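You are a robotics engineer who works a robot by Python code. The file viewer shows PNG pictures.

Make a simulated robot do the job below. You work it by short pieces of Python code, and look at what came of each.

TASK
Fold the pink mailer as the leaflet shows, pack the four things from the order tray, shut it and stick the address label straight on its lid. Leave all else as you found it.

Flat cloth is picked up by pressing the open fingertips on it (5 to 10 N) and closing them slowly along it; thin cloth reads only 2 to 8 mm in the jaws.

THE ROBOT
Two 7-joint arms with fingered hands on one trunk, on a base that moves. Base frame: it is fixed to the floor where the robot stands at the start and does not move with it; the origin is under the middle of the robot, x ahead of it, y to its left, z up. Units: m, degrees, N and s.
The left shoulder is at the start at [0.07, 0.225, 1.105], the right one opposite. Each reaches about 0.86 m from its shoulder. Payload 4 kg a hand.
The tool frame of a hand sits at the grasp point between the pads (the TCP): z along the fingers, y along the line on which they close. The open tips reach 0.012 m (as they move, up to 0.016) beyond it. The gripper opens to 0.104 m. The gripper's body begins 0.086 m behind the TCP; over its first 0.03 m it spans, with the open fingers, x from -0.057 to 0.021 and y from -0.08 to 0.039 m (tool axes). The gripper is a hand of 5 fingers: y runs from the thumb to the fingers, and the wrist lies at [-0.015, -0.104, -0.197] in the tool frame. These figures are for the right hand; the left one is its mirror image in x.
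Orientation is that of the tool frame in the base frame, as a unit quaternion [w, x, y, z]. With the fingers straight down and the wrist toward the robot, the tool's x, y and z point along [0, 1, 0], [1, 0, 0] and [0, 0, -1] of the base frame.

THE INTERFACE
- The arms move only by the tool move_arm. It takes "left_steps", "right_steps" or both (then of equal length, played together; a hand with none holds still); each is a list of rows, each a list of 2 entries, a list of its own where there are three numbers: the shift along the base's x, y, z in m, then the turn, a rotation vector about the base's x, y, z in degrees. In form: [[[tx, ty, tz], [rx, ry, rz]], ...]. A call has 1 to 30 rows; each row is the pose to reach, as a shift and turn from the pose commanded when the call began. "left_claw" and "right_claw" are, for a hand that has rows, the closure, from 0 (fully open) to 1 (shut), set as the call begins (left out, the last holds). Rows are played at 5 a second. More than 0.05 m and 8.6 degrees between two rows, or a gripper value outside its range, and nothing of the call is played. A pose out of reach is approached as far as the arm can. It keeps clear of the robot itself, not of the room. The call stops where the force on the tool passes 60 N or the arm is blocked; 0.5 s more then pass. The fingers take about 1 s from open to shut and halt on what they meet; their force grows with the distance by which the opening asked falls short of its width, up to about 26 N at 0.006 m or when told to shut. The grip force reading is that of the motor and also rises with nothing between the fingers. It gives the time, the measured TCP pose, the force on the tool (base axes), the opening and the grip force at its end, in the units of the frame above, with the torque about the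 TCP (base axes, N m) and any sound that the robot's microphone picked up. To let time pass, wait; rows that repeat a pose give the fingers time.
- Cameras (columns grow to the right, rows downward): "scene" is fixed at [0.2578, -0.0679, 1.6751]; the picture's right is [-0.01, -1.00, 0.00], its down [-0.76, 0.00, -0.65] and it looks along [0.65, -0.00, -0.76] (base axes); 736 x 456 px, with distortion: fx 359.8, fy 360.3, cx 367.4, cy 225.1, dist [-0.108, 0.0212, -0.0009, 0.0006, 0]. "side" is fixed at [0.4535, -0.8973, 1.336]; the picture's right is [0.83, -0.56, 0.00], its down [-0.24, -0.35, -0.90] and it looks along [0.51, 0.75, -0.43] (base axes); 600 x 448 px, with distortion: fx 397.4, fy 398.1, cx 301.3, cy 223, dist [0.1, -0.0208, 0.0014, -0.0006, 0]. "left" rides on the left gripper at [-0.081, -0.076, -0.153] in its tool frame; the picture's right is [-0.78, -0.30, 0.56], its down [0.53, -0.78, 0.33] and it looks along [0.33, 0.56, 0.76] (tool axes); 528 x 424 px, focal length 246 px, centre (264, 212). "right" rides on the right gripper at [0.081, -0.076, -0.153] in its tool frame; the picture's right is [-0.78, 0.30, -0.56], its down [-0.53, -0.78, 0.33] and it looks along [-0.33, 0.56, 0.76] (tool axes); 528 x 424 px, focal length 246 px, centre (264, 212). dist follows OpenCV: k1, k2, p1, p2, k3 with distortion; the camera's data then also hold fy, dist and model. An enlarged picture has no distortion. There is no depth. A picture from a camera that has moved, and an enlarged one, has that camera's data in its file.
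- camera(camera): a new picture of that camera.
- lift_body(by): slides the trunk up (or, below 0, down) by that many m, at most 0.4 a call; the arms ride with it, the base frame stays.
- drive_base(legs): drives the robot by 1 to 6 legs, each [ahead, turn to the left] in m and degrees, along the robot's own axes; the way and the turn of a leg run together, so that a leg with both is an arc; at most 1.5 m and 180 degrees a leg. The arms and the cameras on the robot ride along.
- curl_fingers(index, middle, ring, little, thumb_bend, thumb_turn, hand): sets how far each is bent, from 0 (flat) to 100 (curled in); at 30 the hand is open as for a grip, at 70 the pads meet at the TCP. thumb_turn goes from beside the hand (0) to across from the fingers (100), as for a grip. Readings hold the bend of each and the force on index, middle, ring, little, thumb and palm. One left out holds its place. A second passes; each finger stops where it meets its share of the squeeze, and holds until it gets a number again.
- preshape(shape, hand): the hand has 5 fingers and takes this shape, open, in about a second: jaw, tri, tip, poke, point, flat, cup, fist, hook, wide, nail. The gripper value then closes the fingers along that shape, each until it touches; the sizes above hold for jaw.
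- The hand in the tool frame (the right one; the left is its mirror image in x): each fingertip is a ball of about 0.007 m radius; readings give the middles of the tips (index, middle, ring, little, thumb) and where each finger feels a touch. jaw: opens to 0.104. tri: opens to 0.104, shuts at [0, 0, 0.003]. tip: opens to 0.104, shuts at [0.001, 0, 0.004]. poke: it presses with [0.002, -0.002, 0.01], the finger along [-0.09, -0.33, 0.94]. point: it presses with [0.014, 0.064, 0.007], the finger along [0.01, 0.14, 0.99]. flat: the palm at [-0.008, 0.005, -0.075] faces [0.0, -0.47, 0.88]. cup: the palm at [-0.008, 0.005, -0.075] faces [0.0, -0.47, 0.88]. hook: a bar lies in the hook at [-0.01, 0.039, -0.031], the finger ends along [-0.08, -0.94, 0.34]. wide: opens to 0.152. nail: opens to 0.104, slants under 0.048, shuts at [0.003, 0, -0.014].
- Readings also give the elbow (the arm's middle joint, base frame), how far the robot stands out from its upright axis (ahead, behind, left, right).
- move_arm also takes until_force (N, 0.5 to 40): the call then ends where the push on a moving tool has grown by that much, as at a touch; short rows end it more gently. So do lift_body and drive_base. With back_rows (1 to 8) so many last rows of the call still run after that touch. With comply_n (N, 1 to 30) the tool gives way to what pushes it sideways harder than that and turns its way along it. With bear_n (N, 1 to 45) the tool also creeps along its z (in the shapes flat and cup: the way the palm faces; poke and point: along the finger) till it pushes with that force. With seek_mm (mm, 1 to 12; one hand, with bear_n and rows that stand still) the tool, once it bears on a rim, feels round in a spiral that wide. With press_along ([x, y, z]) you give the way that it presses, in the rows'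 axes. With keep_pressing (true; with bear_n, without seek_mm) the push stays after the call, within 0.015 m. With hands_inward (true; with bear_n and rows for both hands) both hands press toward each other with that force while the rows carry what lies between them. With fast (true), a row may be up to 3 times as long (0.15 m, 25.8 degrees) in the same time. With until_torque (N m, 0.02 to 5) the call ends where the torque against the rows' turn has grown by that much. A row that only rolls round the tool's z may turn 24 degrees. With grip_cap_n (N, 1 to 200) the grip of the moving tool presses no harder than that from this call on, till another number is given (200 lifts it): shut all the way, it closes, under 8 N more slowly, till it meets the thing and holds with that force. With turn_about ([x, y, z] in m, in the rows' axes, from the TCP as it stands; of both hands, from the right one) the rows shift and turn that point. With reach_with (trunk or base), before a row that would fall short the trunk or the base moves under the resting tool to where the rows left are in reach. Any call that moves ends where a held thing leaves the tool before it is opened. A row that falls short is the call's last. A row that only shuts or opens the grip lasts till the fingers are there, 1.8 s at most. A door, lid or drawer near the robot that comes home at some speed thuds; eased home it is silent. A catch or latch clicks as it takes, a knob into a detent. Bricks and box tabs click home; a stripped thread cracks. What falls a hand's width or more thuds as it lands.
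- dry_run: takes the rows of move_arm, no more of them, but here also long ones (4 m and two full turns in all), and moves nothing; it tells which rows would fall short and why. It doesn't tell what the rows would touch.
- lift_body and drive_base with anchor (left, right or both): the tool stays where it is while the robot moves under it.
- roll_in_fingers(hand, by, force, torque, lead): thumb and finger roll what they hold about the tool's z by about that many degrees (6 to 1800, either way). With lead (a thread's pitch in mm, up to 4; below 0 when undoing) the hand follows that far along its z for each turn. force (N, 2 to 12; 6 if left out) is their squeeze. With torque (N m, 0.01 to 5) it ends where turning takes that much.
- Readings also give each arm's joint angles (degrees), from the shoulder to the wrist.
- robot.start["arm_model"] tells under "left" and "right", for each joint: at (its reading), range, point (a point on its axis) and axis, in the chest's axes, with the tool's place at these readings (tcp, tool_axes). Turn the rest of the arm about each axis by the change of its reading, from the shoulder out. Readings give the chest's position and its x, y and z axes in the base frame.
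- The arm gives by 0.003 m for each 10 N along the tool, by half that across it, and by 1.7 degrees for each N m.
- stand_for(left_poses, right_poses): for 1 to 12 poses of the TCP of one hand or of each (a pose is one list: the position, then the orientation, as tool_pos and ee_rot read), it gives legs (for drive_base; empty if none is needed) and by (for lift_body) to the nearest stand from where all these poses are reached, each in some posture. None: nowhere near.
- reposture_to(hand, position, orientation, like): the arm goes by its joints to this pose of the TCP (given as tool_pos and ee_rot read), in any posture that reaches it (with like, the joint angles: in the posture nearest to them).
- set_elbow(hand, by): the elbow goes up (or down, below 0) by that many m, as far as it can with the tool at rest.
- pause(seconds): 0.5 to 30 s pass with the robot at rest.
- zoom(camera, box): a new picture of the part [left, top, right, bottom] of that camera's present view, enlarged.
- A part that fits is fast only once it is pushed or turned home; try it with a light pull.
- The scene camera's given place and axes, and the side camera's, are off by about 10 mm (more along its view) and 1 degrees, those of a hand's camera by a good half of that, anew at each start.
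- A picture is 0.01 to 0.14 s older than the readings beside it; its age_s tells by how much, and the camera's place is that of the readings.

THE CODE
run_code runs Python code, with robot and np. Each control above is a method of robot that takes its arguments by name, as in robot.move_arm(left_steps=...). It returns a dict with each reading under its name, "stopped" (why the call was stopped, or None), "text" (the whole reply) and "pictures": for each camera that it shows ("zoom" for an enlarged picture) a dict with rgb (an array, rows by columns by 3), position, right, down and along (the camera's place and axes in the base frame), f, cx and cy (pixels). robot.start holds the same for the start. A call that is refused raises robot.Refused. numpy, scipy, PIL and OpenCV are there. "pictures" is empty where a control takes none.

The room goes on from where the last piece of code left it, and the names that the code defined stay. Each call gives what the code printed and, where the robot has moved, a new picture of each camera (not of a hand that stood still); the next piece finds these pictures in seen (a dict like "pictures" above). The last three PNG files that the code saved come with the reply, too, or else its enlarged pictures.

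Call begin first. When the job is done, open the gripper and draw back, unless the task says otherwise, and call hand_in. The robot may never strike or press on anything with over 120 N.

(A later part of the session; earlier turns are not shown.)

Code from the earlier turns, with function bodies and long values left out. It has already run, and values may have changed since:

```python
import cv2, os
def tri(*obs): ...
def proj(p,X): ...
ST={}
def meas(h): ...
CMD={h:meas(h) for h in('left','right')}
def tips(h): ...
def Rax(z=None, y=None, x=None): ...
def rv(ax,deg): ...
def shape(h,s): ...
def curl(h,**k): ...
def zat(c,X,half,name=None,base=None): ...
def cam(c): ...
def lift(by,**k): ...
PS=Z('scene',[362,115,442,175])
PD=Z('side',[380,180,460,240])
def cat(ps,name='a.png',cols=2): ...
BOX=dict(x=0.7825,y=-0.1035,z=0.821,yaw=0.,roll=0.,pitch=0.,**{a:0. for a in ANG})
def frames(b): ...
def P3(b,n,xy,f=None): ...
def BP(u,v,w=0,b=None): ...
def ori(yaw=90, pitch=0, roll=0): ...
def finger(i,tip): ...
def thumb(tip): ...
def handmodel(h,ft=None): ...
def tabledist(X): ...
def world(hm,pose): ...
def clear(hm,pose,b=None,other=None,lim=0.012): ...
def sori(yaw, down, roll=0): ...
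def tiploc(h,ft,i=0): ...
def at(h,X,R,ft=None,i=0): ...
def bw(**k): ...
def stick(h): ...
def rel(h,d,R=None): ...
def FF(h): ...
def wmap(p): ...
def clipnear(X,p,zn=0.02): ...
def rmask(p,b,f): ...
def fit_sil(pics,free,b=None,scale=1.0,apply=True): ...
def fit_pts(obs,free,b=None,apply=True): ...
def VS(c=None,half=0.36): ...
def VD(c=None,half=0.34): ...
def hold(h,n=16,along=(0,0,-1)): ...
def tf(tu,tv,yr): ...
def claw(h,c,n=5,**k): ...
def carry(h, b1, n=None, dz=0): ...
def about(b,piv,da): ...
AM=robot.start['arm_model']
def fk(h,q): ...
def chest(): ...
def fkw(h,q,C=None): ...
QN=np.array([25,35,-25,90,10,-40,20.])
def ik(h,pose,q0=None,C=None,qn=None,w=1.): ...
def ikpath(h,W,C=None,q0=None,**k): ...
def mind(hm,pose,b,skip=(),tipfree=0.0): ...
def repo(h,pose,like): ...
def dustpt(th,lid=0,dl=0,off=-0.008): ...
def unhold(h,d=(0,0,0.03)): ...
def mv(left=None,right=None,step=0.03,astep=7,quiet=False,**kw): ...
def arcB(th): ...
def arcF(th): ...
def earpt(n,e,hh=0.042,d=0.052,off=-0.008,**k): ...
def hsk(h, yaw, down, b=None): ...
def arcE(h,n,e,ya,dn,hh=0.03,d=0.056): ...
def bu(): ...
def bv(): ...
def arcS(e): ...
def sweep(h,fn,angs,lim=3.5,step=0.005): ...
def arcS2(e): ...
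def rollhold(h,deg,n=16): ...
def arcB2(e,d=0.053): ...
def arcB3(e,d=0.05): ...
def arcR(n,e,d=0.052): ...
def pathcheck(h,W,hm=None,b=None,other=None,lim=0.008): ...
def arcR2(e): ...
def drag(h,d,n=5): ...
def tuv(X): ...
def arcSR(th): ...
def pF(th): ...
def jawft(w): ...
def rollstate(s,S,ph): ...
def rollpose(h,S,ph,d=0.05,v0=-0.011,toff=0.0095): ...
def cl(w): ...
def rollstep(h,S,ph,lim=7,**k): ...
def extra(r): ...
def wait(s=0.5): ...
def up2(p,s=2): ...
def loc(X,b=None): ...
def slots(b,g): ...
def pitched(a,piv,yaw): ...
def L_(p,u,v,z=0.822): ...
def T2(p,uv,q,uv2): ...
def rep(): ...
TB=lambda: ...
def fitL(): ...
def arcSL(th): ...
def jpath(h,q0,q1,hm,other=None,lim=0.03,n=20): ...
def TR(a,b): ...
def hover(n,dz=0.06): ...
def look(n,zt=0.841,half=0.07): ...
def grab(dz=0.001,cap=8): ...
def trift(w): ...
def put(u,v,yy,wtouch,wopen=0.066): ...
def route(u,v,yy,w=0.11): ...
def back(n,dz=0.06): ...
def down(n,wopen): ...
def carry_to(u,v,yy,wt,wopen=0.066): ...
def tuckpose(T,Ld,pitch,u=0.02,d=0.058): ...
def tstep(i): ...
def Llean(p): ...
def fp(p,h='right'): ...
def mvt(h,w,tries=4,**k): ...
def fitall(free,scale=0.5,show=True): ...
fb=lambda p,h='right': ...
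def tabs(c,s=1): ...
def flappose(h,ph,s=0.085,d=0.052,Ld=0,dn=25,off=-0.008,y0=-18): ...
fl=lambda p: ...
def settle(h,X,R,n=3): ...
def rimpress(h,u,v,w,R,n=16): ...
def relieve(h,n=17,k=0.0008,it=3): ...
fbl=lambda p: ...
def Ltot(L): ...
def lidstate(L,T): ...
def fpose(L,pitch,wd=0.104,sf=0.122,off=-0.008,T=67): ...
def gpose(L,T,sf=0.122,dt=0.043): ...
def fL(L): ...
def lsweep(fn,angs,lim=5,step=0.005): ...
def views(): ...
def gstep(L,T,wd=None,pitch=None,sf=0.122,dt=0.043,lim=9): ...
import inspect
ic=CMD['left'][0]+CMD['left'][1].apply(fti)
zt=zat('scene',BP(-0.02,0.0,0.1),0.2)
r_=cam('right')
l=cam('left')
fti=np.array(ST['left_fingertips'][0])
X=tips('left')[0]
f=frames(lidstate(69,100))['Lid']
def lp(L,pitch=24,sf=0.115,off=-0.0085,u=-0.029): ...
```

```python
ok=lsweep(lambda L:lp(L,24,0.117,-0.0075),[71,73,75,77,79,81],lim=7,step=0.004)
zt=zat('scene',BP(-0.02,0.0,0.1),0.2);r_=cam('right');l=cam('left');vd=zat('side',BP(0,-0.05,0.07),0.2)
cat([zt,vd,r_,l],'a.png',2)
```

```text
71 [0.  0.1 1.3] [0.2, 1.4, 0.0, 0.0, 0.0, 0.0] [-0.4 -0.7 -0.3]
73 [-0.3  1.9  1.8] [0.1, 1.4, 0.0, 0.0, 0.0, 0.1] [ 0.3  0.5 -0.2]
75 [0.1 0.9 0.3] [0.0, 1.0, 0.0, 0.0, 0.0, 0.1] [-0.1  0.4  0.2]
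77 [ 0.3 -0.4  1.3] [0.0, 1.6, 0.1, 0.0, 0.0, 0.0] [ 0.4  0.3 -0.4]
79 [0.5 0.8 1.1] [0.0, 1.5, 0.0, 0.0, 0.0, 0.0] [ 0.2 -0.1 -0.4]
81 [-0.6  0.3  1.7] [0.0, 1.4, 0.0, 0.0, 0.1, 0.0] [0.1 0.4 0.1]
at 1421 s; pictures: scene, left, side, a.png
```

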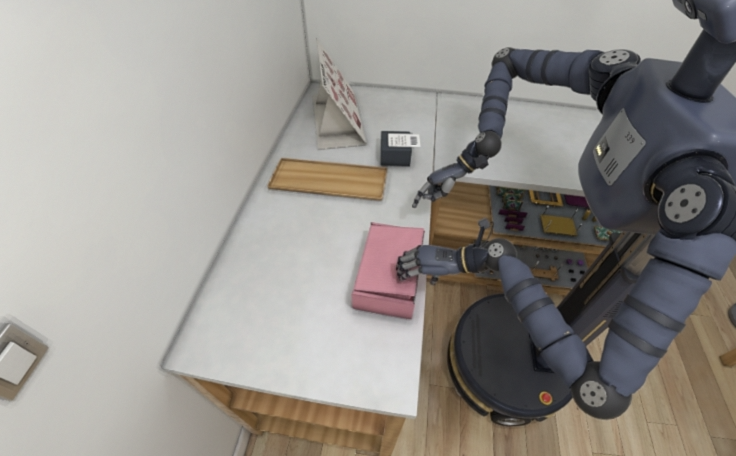

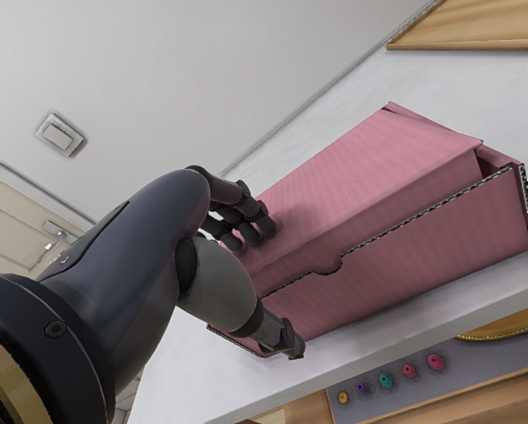

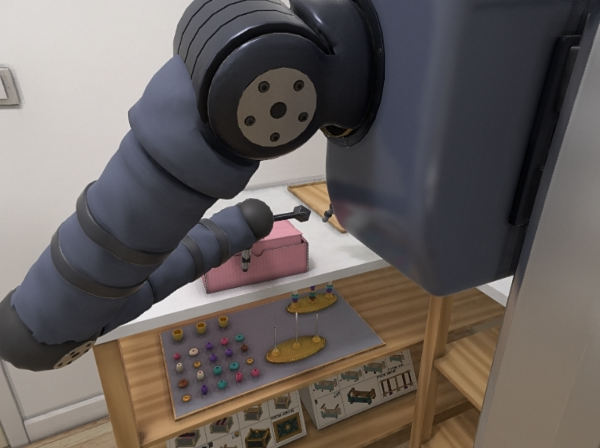

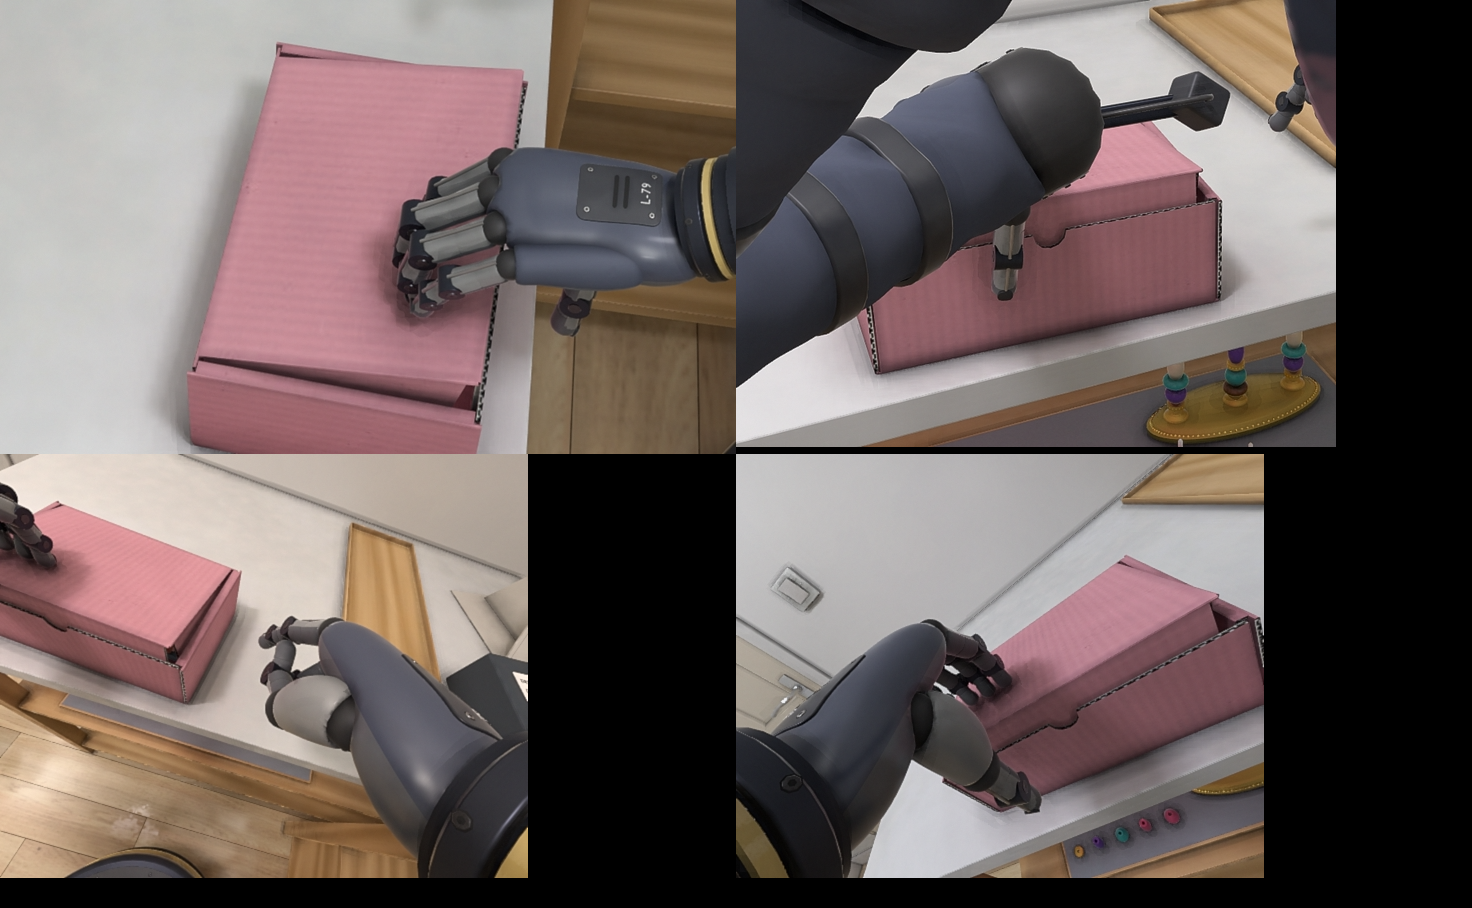

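```python
ok=lsweep(lambda L:lp(L,24,0.117,-0.0075),[83,85,86.5,88,89,90,91,92],lim=5,step=0.003)
print(loc(tips('left')))
zt=zat('scene',BP(-0.02,0.0,0.08),0.2);r_=cam('right');l=cam('left');vd=zat('side',BP(0,-0.05,0.07),0.2)
cat([zt,vd,r_,l],'a.png',2)
```

```text
83 [0.5 0.7 2.6] [0.1, 2.6, 0.1, 0.1, 0.1, 0.0] [-0.1  0.9  0.1]
85 [-0.7 -0.3  1.1] [0.0, 1.7, 0.1, 0.0, 0.0, 0.0] [ 0.   0.4 -0.3]
86.5 [0.8 0.4 3.1] [0.0, 2.5, 0.0, 0.0, 0.0, 0.1] [ 0.2 -0.3 -0.6]
88 [-0.1  0.4  1. ] [0.1, 2.5, 0.0, 0.0, 0.0, 0.0] [ 1.3  0.  -0.9]
89 [-0.2  0.4  0.8] [0.0, 1.5, 0.0, 0.0, 0.0, 0.1] [-0.4 -0.4 -0.1]
90 [0.2 0.9 0.7] [0.0, 1.0, 0.1, 0.0, 0.1, 0.0] [-0.1 -0.9  0.4]
91 [0.  0.5 0.9] [0.0, 1.8, 0.0, 0.0, 0.1, 0.1] [ 0.3  0.1 -0.5]
92 [-0.4  0.6  3.6] [0.0, 4.1, 0.1, 0.0, 0.1, 0.0] [-0.6 -0.4 -0.2]
[[-0.0279 -0.0373  0.0835]
 [-0.0448 -0.0358  0.0835]
 [-0.0616 -0.0377  0.0861]
 [-0.0755 -0.0412  0.0974]
 [-0.0389 -0.1179  0.0492]]
at 1430 s; pictures: scene, left, side, a.png
```

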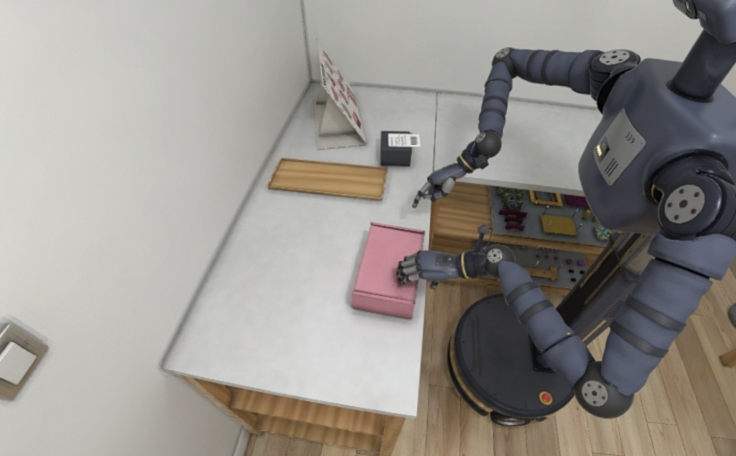

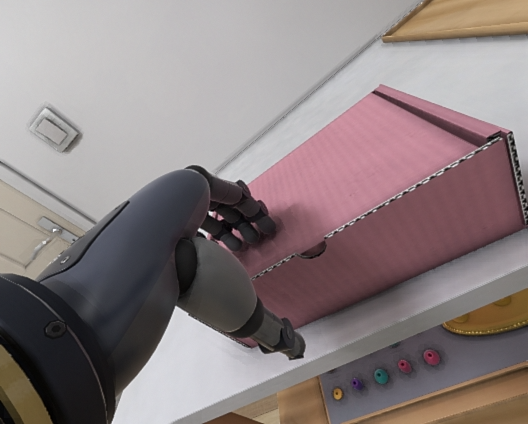

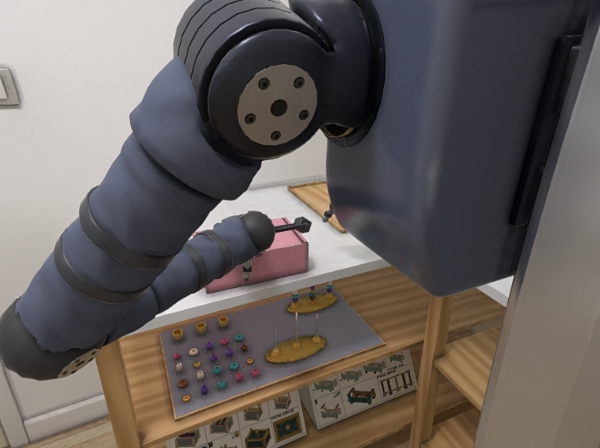

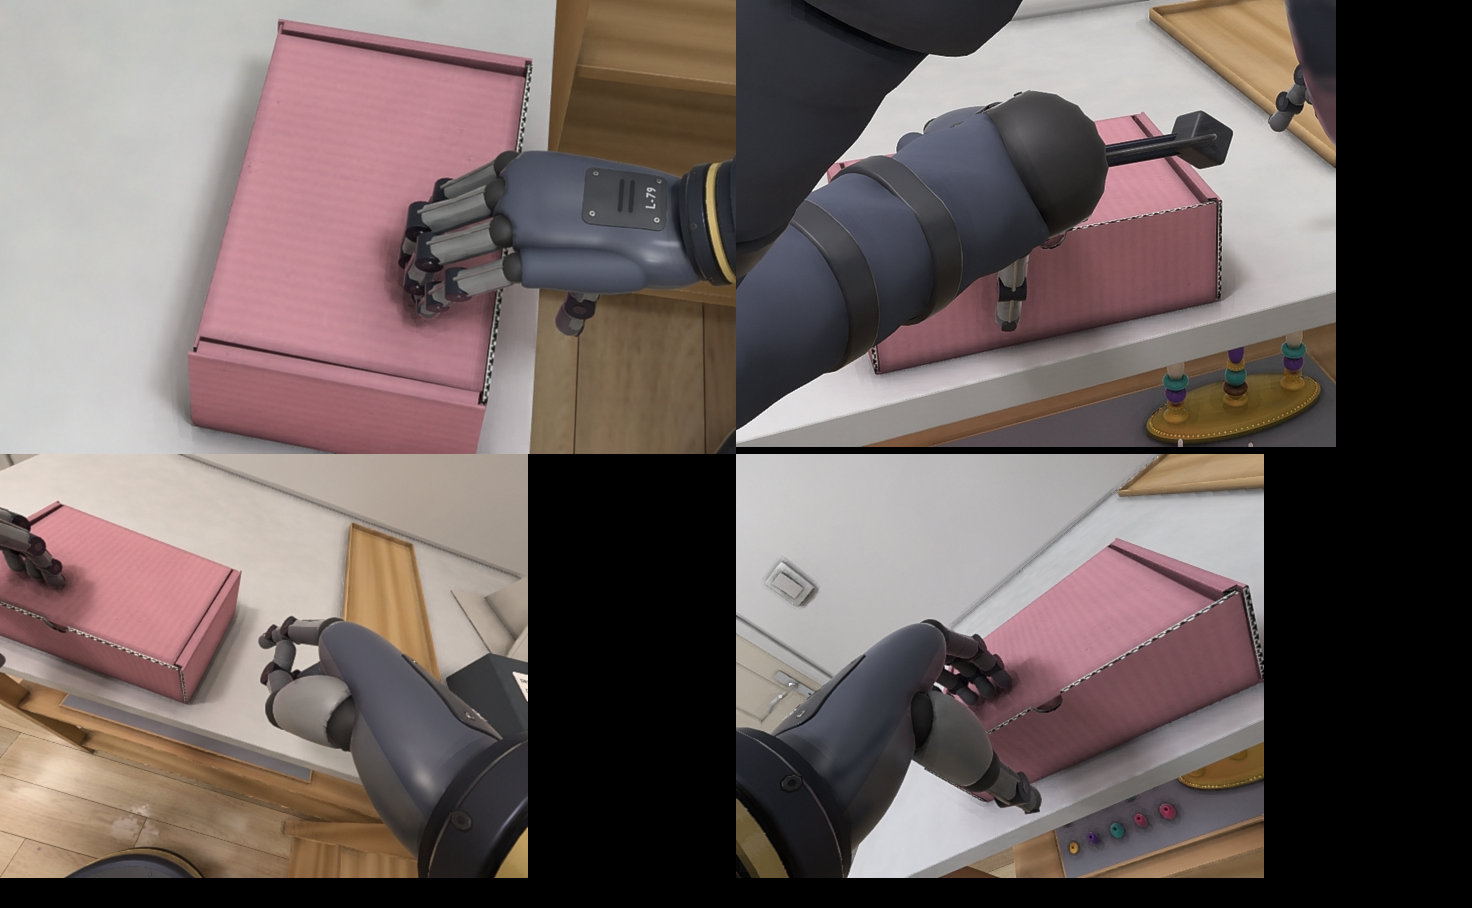

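```python
wait(3);print(ST['left_finger forces'])
for dz in [0.002,0.002,0.003,0.005]:
    mvt('left',rel('left',(0,0,dz)),step=0.002,quiet=True);wait();print(loc(tips('left'))[1],ST['left_finger forces'])
mvt('left',rel('left',np.array([0,0,0.05])-0.03*bv()),step=0.015,quiet=True);wait(3)
zt=zat('scene',BP(-0.0,0.0,0.06),0.2);r_=cam('right');l=cam('left');vd=zat('side',BP(0,-0.05,0.07),0.2)
cat([zt,vd,r_,l],'a.png',2)
```

```text
[0.0, 4.3, 0.1, 0.0, 0.0, 0.1]
[-0.0446 -0.0359  0.0835] [0.0, 3.1, 0.0, 0.0, 0.0, 0.1]
[-0.046  -0.0372  0.0845] [0.1, 0.0, 0.1, 0.1, 0.1, 0.1]
[-0.0459 -0.0366  0.0886] [0.1, 0.0, 0.0, 0.0, 0.0, 0.0]
[-0.0459 -0.0375  0.0921] [0.0, 0.0, 0.1, 0.0, 0.1, 0.1]
at 1441 s; pictures: scene, left, side, a.png
```

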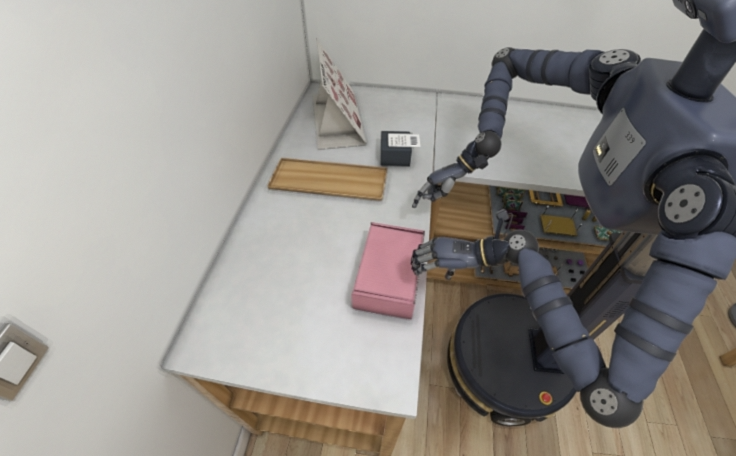

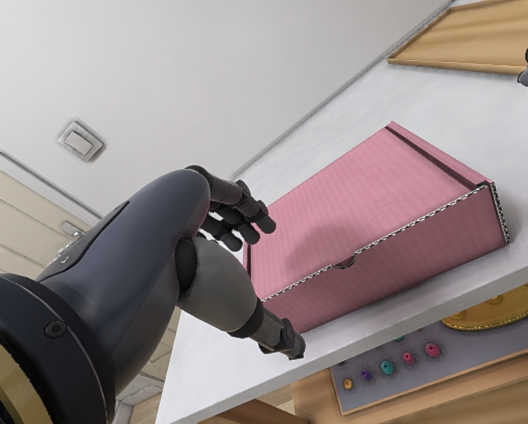

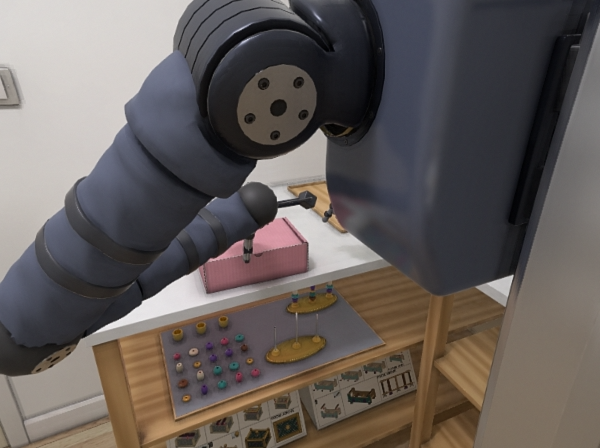

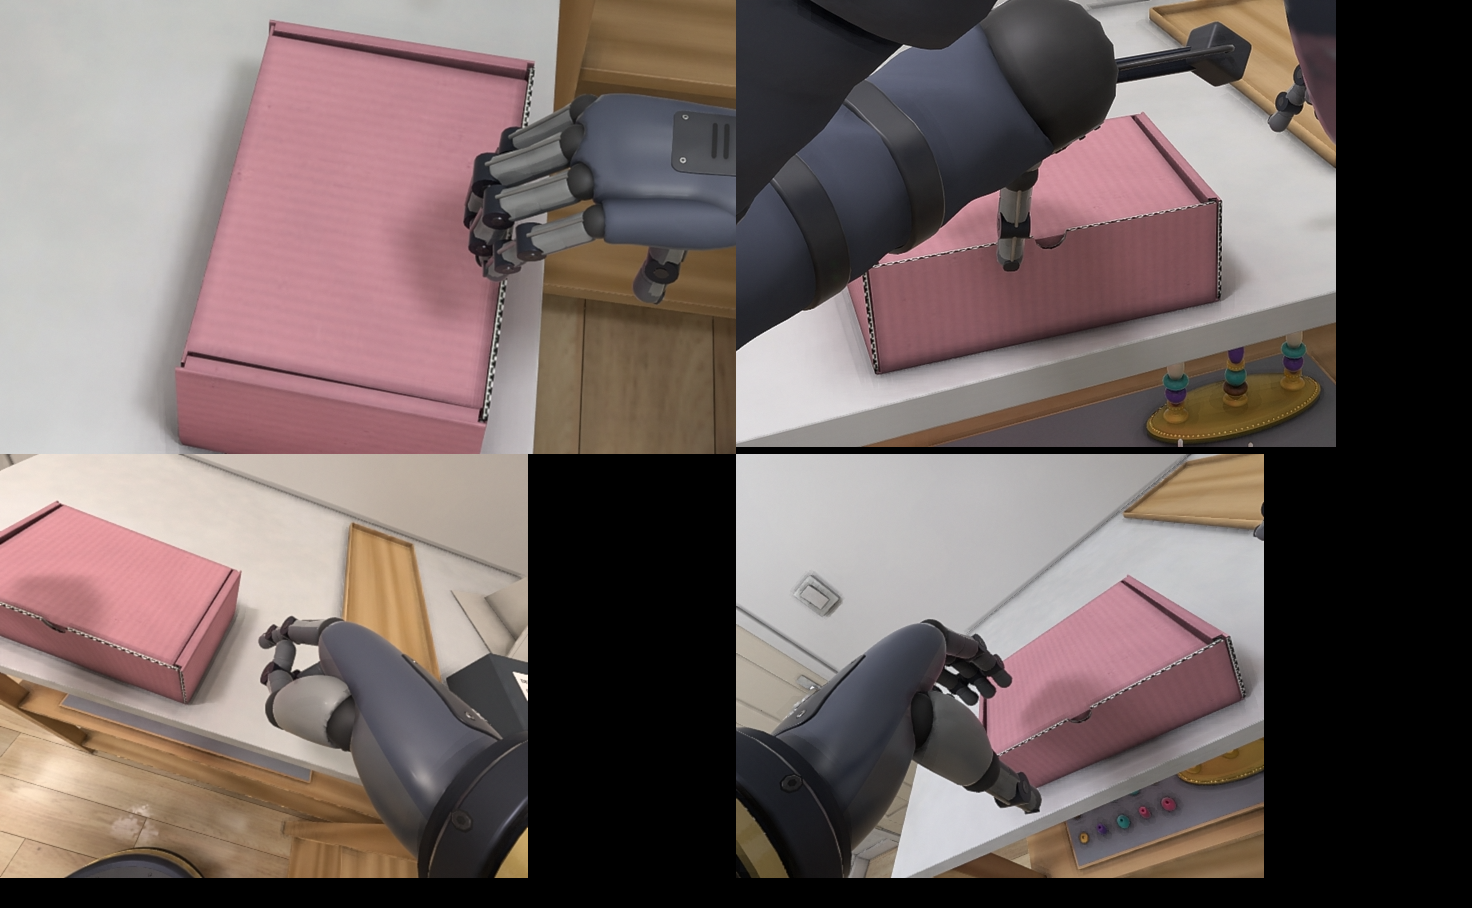

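```python
BOX['Lid']=Ltot(92);BOX['Tuck']=90
LP=np.array([1.34,-0.19,0.89])
z1=zat('scene',LP,0.13)
cat([z1,PS,PD],'a.png',2)
```

```text
at 1441 s; pictures: a.png
```

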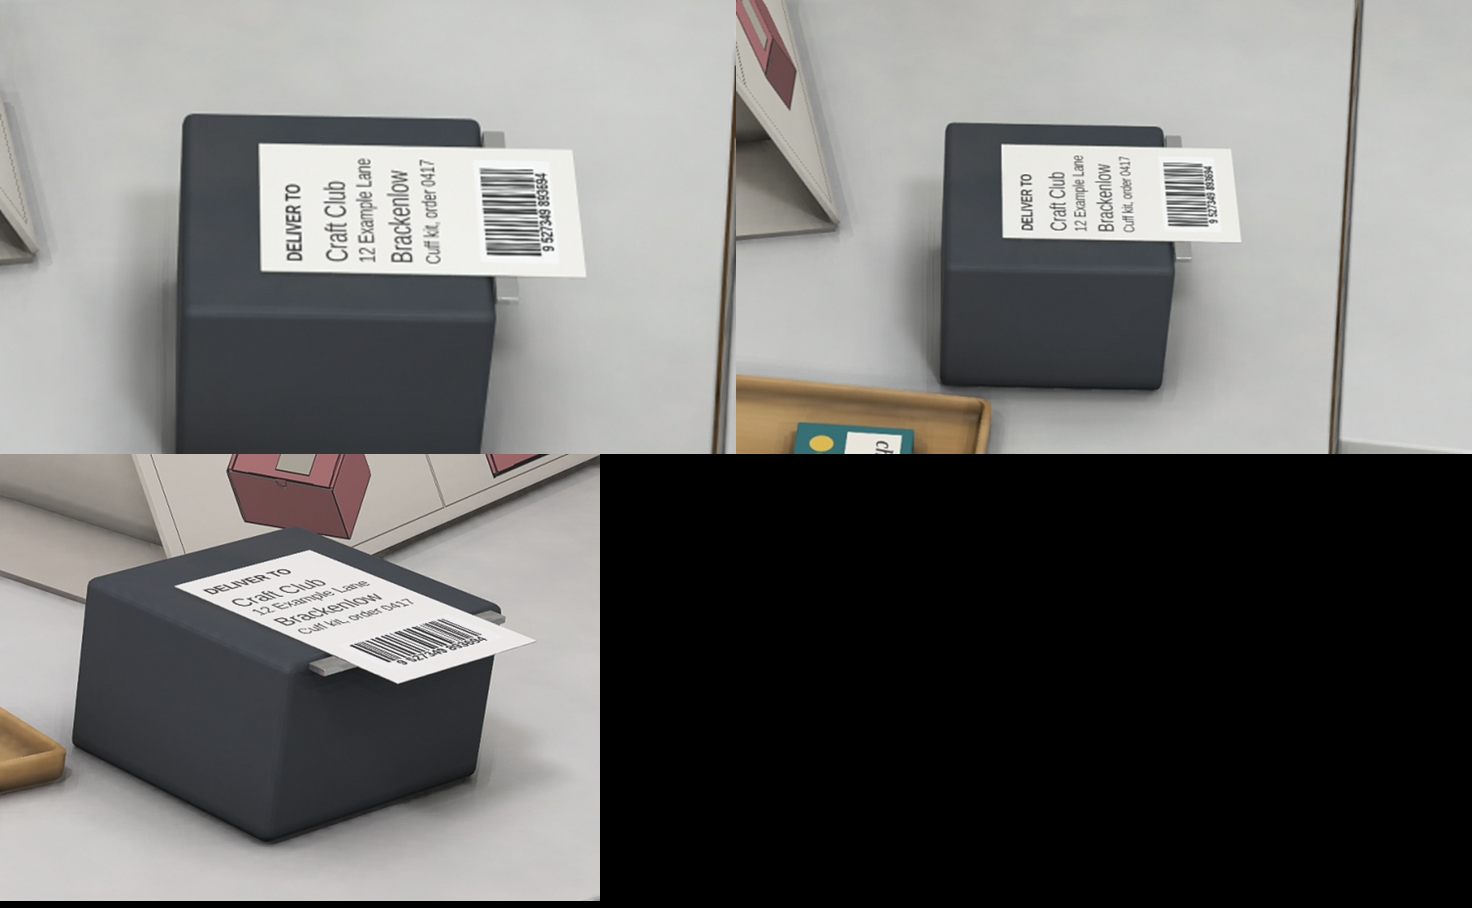

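```python
obs=[((260,271),(176,132)),((259,143),(311,96)),((572,150),(537,187)),((586,277),(399,229))]
LC=[]
for a,b in obs:
    x,e=tri((z1,*a),(PD,*b));LC.append(x);print(np.round(x,4),e)
LC=np.array(LC);print(LC.mean(0),[round(np.linalg.norm(LC[i]-LC[(i+1)%4]),4) for i in range(4)])
d=LC[0]+LC[1]-LC[2]-LC[3];print('heading',np.degrees(np.arctan2(d[1],d[0])))
for a,b in [((499,303),(325,219)),((518,300),(326,217)),((504,132),(504,164))]:
    print(tri((z1,*a),(PD,*b)))
print(AM['right']['range'],chest()[0],fkw('right',ST['right_joint angles'])[2])
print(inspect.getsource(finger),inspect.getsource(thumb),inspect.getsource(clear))
```

```text
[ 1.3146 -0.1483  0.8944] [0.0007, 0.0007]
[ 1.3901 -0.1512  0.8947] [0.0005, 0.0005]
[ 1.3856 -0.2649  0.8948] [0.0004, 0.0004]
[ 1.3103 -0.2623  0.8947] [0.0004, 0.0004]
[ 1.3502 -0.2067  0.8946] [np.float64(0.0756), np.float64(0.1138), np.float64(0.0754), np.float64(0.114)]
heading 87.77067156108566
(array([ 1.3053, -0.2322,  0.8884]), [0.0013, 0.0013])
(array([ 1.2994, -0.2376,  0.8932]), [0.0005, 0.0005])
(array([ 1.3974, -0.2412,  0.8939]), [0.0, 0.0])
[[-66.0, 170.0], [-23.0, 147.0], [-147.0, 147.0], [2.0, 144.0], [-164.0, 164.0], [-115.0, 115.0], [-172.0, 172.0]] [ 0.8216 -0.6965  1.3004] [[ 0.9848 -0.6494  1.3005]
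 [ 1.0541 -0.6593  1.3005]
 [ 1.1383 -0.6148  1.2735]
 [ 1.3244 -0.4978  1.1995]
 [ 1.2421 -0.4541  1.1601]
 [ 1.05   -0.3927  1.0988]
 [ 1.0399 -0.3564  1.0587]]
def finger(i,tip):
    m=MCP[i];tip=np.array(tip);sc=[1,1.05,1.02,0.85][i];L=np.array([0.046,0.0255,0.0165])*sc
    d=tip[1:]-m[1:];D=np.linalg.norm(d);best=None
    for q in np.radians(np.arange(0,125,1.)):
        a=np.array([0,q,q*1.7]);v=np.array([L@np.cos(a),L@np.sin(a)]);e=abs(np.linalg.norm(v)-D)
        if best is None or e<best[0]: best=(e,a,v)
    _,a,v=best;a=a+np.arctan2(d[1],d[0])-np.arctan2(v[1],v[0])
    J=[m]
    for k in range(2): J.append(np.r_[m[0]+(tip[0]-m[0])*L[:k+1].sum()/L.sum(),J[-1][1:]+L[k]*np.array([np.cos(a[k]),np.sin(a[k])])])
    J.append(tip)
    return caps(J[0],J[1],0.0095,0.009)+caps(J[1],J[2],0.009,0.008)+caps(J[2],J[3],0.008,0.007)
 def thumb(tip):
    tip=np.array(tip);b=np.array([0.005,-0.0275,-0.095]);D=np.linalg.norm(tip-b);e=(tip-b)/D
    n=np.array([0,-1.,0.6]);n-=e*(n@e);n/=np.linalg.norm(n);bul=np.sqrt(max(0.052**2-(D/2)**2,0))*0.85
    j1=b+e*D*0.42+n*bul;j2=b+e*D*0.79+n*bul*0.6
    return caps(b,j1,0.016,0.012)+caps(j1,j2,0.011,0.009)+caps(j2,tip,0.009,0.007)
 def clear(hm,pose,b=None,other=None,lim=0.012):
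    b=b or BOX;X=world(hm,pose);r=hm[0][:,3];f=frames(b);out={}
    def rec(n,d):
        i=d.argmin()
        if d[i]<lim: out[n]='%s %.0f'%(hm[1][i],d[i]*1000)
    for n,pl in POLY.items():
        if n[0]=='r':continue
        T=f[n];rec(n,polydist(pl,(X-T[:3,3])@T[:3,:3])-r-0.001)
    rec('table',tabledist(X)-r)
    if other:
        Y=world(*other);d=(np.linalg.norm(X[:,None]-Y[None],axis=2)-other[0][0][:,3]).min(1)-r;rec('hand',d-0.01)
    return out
at 1441 s; pictures: none, as the robot has not moved
```

```python
def up_(head,down=0,roll=0):
    # hand upside down: tool z along heading, 'down' below level, thumb on top
    d=np.radians(down);return rv('z',head)*Rax(z=[np.cos(d),0,-np.sin(d)],y=[-np.sin(d),0,-np.cos(d)])*rv('z',roll)
LH=87.8;LE=(LC[2]+LC[3])/2;le=np.array([np.cos(np.radians(LH)),np.sin(np.radians(LH)),0])
Gp=(LE+0.010*le,up_(LH,0));Gpre=(LE-0.06*le+[0,0,0.01],up_(LH,0));Ghi=(LE-0.06*le+[0,0,0.12],up_(LH,0))
Pl=(BP(0,-0.043,0.078+0.104*np.sin(np.radians(18))),up_(BOX['yaw']+90,18))
Ph=(Pl[0]+[0,0,0.08],Pl[1])
print(ST['right_joint angles'],QN)
for qn in ([35,45,-55,105,20,-70,-100],[35,45,-55,105,-100,50,0],[20,20,-20,90,-60,-20,-60],[35,45,-55,105,100,50,100]):
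    print(qn);ikpath('right',[Ghi,Gpre,Gp,Ghi,Ph,Pl],qn=qn)
for w in (0.03,0.0):
    S,N=handmodel('right',jawft(w))
    for n in dict.fromkeys(N): print(w,n,'max y',np.round((S[N==n,1]+S[N==n,3]).max(),3),end='; ')
    print()
```

```text
[64.2, 51.1, -103.5, 124.4, 12.1, -55.2, 113.3] [ 25.  35. -25.  90.  10. -40.  20.]
[35, 45, -55, 105, 20, -70, -100]
right [ 15. 103. -66. 120. -45. -21. -46.] err 0.0 margin 24 elbow [ 1.38 -0.71  1.36]
right [ 14.  86. -72. 105. -58. -24. -41.] err 0.0 margin 39 elbow [ 1.38 -0.69  1.26]
right [ 13.  76. -59.  96. -35. -15. -67.] err 0.0 margin 48 elbow [ 1.37 -0.67  1.21]
right [ 30. 102. -78. 120. -39. -18. -54.] err 0.0 margin 24 elbow [ 1.37 -0.73  1.35]
right [ 65.  -2. -89.  94.  30. -98. -85.] err 0.0 margin 17 elbow [ 1.07 -0.36  1.16]
right [ 54.  -2. -90.  87.  19. -91. -88.] err 0.0 margin 21 elbow [ 1.06 -0.39  1.11]
[35, 45, -55, 105, -100, 50, 0]
right [ -32.   35.   34.  120. -121.   51.  -16.] err 0.0 margin 24 elbow [ 1.23 -0.81  1.07]
right [ -31.   33.   22.  105. -119.   34.  -28.] err 0.0 margin 35 elbow [ 1.22 -0.81  1.06]
right [ -19.   51.   -2.   96. -132.   21.    1.] err 0.0 margin 32 elbow [ 1.3  -0.74  1.1 ]
right [ -42.   46.   32.  120. -122.   38.   -5.] err 0.0 margin 24 elbow [ 1.28 -0.83  1.12]
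right [  70.   -2.  -93.   94. -145.   95.   99.] err 0.0 margin 19 elbow [ 1.07 -0.35  1.18]
right [  68.   -4. -105.   87. -146.   84.  106.] err 0.0 margin 18 elbow [ 1.06 -0.35  1.17]
[20, 20, -20, 90, -60, -20, -60]
right [ -2. 106. -52. 120. -50. -24. -38.] err 0.0 margin 24 elbow [ 1.38 -0.69  1.37]
right [-19.  84. -37. 105. -57. -22. -45.] err 0.0 margin 39 elbow [ 1.38 -0.7   1.25]
right [ -6.  71. -34.  96. -12. -12. -97.] err 0.0 margin 48 elbow [ 1.36 -0.7   1.18]
right [-14. 109. -44. 120. -54. -28. -31.] err 0.0 margin 24 elbow [ 1.37 -0.67  1.39]
right [  69.   -2.  -93.   94. -145.   95.   99.] err 0.0 margin 19 elbow [ 1.07 -0.35  1.18]
right [  68.   -4. -105.   87. -146.   84.  106.] err 0.0 margin 18 elbow [ 1.06 -0.35  1.17]
[35, 45, -55, 105, 100, 50, 100]
right [ 18. 103. -68. 120. 136.  20. 132.] err 0.0 margin 24 elbow [ 1.38 -0.71  1.36]
right [ 15.  86. -73. 105. 122.  25. 139.] err 0.0 margin 33 elbow [ 1.38 -0.69  1.26]
right [ 20.  77. -68.  96. 141.  16. 119.] err 0.0 margin 23 elbow [ 1.37 -0.67  1.22]
right [ 24. 102. -73. 120. 139.  19. 129.] err 0.0 margin 24 elbow [ 1.38 -0.72  1.35]
right [ 23. -19. -49.  94. 157. 101.  47.] err 0.0 margin 4 elbow [ 0.95 -0.51  1.02]
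right [ 17. -16. -48.  87. 154.  88.  50.] err 0.0 margin 7 elbow [ 0.96 -0.54  1.01]
0.03 index max y 0.048; 0.03 middle max y 0.055; 0.03 ring max y 0.052; 0.03 little max y 0.044; 0.03 thumb max y -0.012; 0.03 palm max y 0.034; 0.03 cuff max y -0.018; 0.03 camera max y -0.059; 
0.0 index max y 0.04; 0.0 middle max y 0.044; 0.0 ring max y 0.041; 0.0 little max y 0.044; 0.0 thumb max y -0.001; 0.0 palm max y 0.034; 0.0 cuff max y -0.018; 0.0 camera max y -0.059;
at 1441 s; pictures: none, as the robot has not moved
```

```python
lift(0.10)
mv(left=rel('left',-0.10*bu()-0.02*bv()),step=0.03,quiet=True)
shape('right','tri');wait();print(ST['right_fingertips'],ST['right_bend'],ST['right_width'])
claw('right',cl(0.03),6,grip_cap_n=200);wait();print(ST['right_fingertips'],ST['right_bend'],ST['right_width']);FT_tri30=np.array(ST['right_fingertips'])
p1=cam('right')
claw('right',1.0,8,grip_cap_n=8);wait();print(ST['right_fingertips'],ST['right_bend'],ST['right_width'],ST['right_finger forces'],ST['right_touch']);FT_tri0=np.array(ST['right_fingertips'])
p2=cam('right');z=zat('scene',meas('right')[0],0.12);l=cam('left')
cat([p1,p2,z,l],'a.png',2)
for qn in ([20,60,-50,100,-40,-30,-60],):
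    print(qn);ikpath('right',[Ghi,Gpre,Gp,Ghi,Ph,Pl],qn=qn)
print(ST['right_joint angles'],meas('right')[0])
```

```text
chest [0.8212, -0.6963, 1.3983] None
[[0.0098, 0.059, 0.0032], [-0.0093, 0.0597, 0.0032], [-0.0246, -0.0059, -0.0553], [-0.0377, -0.0077, -0.0619], [0.0002, -0.0592, 0.0024]] [31.0, 30.0, 95.0, 96.0, 34.0, 97.0] 0.0962
[[0.0086, 0.0221, 0.0043], [-0.0094, 0.0222, 0.0036], [-0.0246, -0.0059, -0.0553], [-0.036, -0.0079, -0.0616], [-0.0001, -0.0239, 0.0024]] [59.0, 59.0, 95.0, 96.0, 58.0, 100.0] 0.0301
[[0.008, 0.0029, 0.0038], [-0.0079, 0.0017, 0.003], [-0.025, -0.0043, -0.0649], [-0.0365, -0.0054, -0.0697], [0.0, -0.0048, 0.003]] [70.0, 71.0, 100.0, 100.0, 70.0, 100.0] 0.0001 [0.0, 0.0, 0.1, 0.0, 0.0, 0.0] [[0.0196, 0.0731, -0.0009], None, None, None, None]
[20, 60, -50, 100, -40, -30, -60]
right [  5.  88. -62. 107. -57. -24. -42.] err 0.0 margin 37 elbow [ 1.38 -0.69  1.37]
right [  3.  70. -61.  86. -77. -22. -30.] err 0.0 margin 58 elbow [ 1.36 -0.69  1.27]
right [ 10.  61. -56.  76. -74. -12. -37.] err 0.0 margin 68 elbow [ 1.34 -0.66  1.23]
right [  5.  88. -62. 107. -57. -24. -42.] err 0.0 margin 37 elbow [ 1.38 -0.69  1.37]
right [  38.   -4.  -74.   84.    1.  -91. -103.] err 0.0 margin 19 elbow [ 1.04 -0.45  1.14]
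right [  34.   -5.  -77.   71.   -3.  -78. -100.] err 0.0 margin 18 elbow [ 1.03 -0.47  1.13]
[64.4, 51.1, -103.6, 124.4, 12.2, -55.2, 113.4] [ 0.981  -0.2695  1.0237]
at 1453 s; pictures: scene, right, left, side, a.png
```

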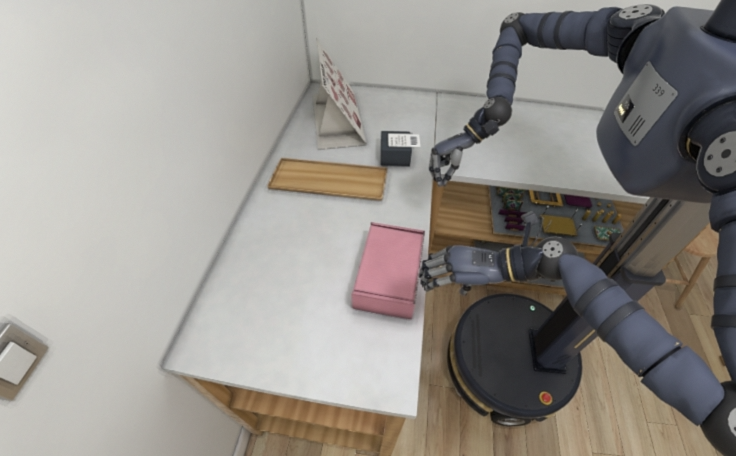

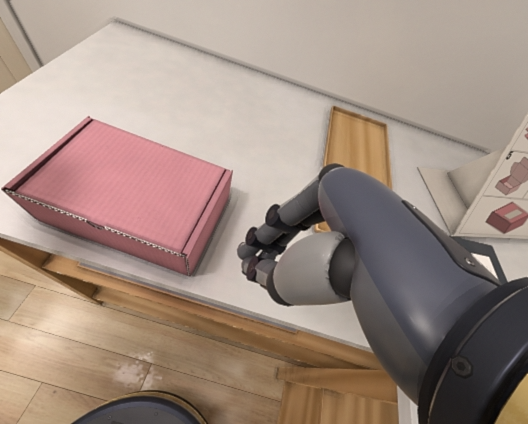

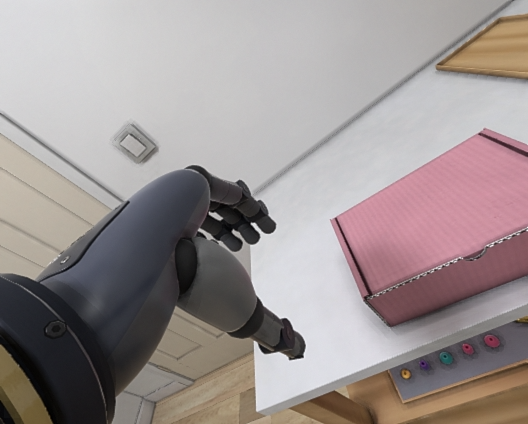

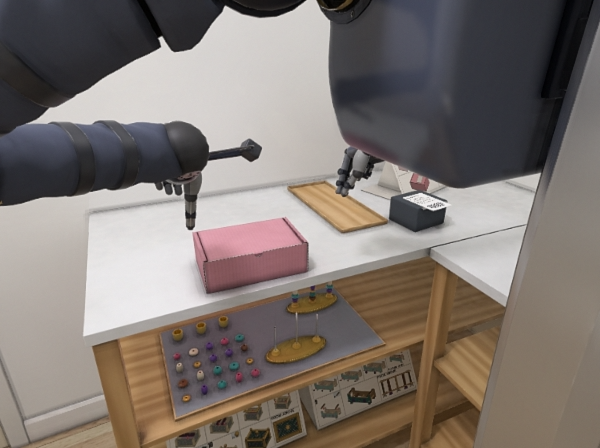

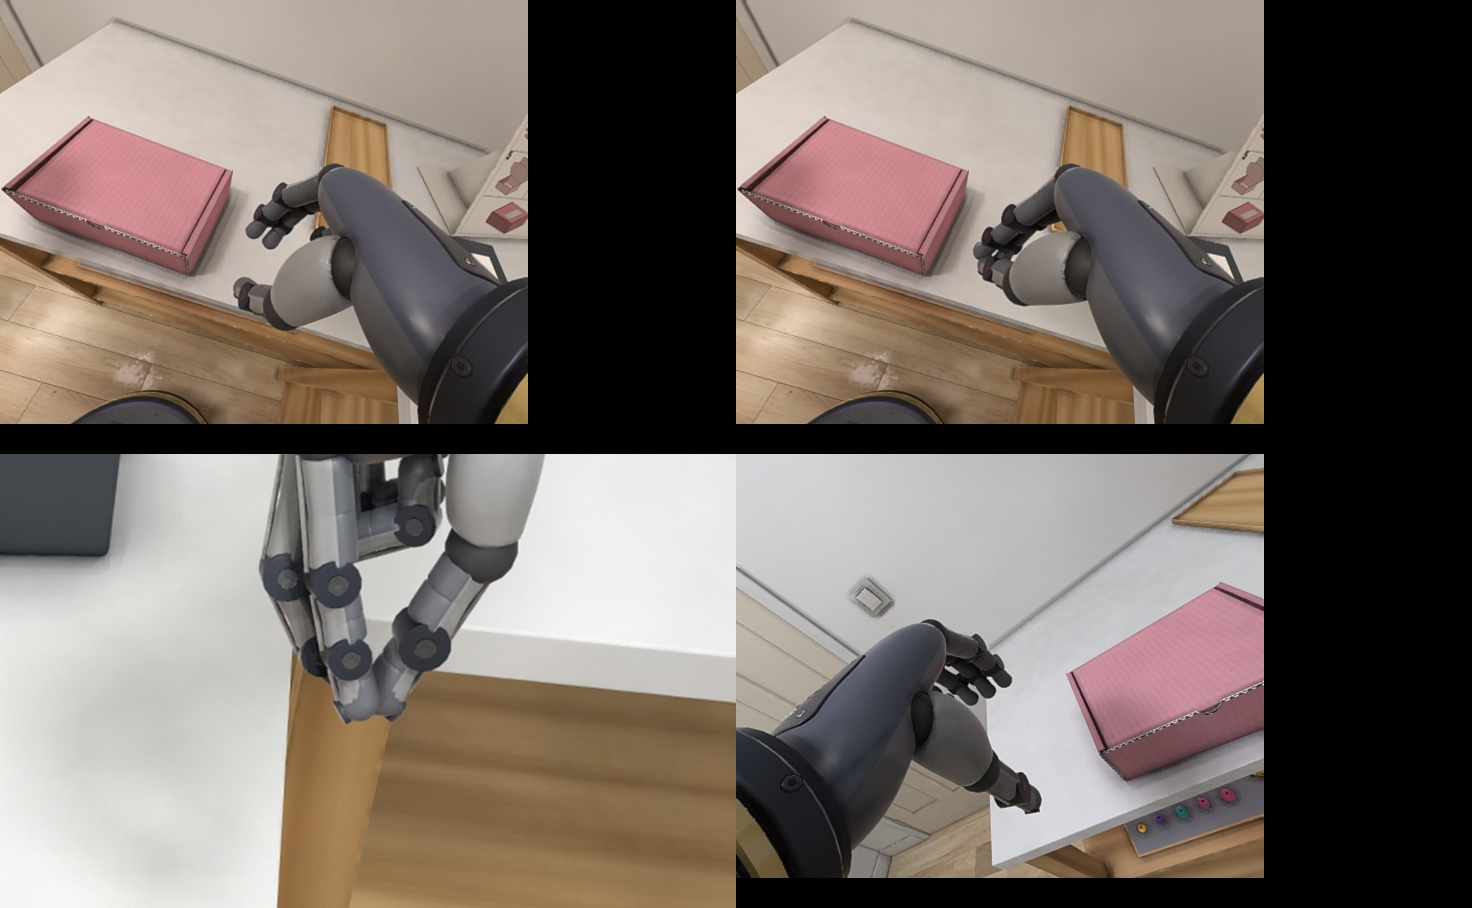

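```python
claw('right',cl(0.03),6);wait()
hm=handmodel('right',FT_tri30)
Gh2=(LE-0.09*le+[0,0,0.15],up_(LH,0))
q1,e,m=ik('right',Gh2,qn=[20,60,-50,100,-40,-30,-60]);print(q1,e,m)
q0=np.array(ST['right_joint angles'])
for t in np.linspace(0,1,9):
    p,R,pts=fkw('right',q0*(1-t)+q1*t);X=world(hm,(p,R));print(np.round(p,2),'minz %.3f maxy %.3f'%((X[:,2]-hm[0][:,3]).min(),(X[:,1]+hm[0][:,3]).max()),np.round(pts[3],2))
```

```text
[  6.8165  95.4762 -68.1277 113.8396 -61.0685 -28.066  -35.5493] 0.00038968460887891127 30.160402997334714
[ 0.98 -0.27  1.02] minz 1.011 maxy -0.221 [ 1.32 -0.5   1.3 ]
[ 1.03 -0.27  1.01] minz 0.994 maxy -0.219 [ 1.34 -0.53  1.29]
[ 1.09 -0.27  0.99] minz 0.977 maxy -0.225 [ 1.35 -0.57  1.29]
[ 1.15 -0.28  0.98] minz 0.971 maxy -0.240 [ 1.36 -0.61  1.29]
[ 1.21 -0.29  0.99] minz 0.969 maxy -0.259 [ 1.37 -0.64  1.31]
[ 1.27 -0.31  1.  ] minz 0.973 maxy -0.281 [ 1.38 -0.66  1.33]
[ 1.31 -0.32  1.01] minz 0.980 maxy -0.301 [ 1.38 -0.68  1.35]
[ 1.33 -0.34  1.03] minz 0.985 maxy -0.321 [ 1.38 -0.7   1.38]
[ 1.34 -0.35  1.04] minz 0.990 maxy -0.343 [ 1.38 -0.7   1.41]
at 1456 s; pictures: scene, right, side
```

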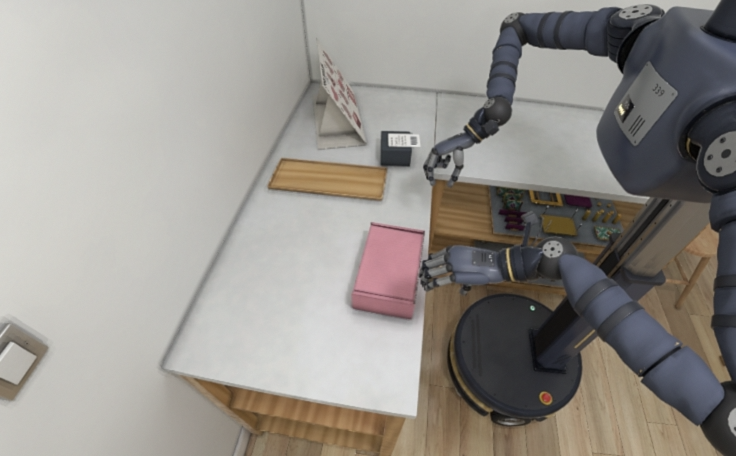

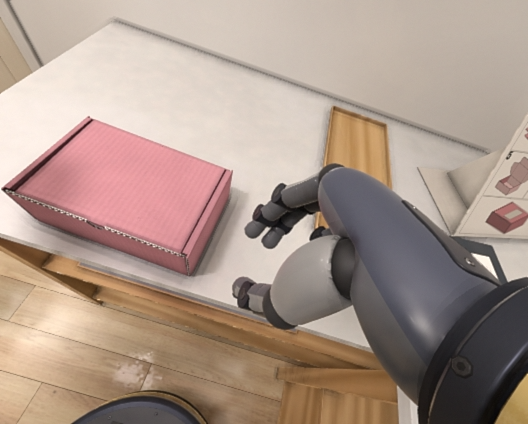

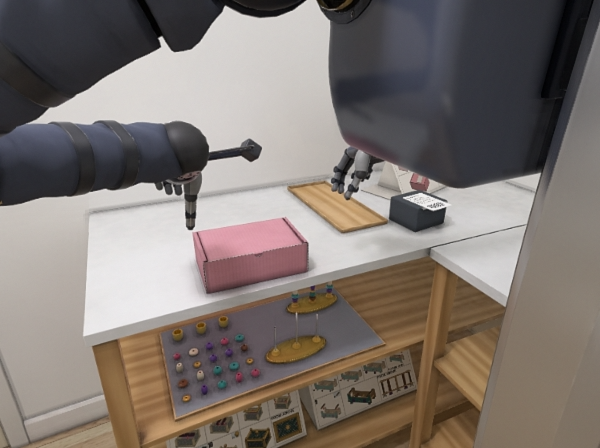

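```python
repo('right',Gh2,q1);wait()
R1=cam('right')
mv(right=(LE-0.06*le+[0,0,0.03],up_(LH,0)),step=0.025);wait()
R2=cam('right');zs=zat('scene',LE,0.14);zd=zat('side',LE,0.14)
def dots(p,X,col=(255,0,0)):
    im=np.ascontiguousarray(p['rgb'].copy())
    for uv in proj(p,X): cv2.circle(im,(int(round(uv[0]*16)),int(round(uv[1]*16))),48,col,1,cv2.LINE_AA,4)
    return im
cat([dots(R1,LC),dots(R2,LC),dots(zs,np.r_[LC,tips('right')]),dots(zd,np.r_[LC,tips('right')])],'a.png',2)
```

```text
right pos [ 1.3456 -0.354   1.0452] err [ 1.1 -0.5  0.5] aerr 0.3 F [0.7, -0.4, 0.8] w 0.0274 ff [0.0, 0.0, 0.1, 0.1, 0.1, 0.1] q [7.7, 95.5, -69.1, 113.6, -62.1, -28.1, -34.7]
elbow [1.3826, -0.7013, 1.4134]
right pos [ 1.3446 -0.3244  0.9237] err [-1.  -0.9 -1. ] aerr 0.2 F [-0.8, 1.1, -0.1] w 0.0274 ff [0.0, 0.0, 0.1, 0.0, 0.0, 0.0] q [7.5, 73.4, -67.8, 90.1, -73.2, -24.5, -30.8]
at 1462 s; pictures: scene, right, side, a.png
```

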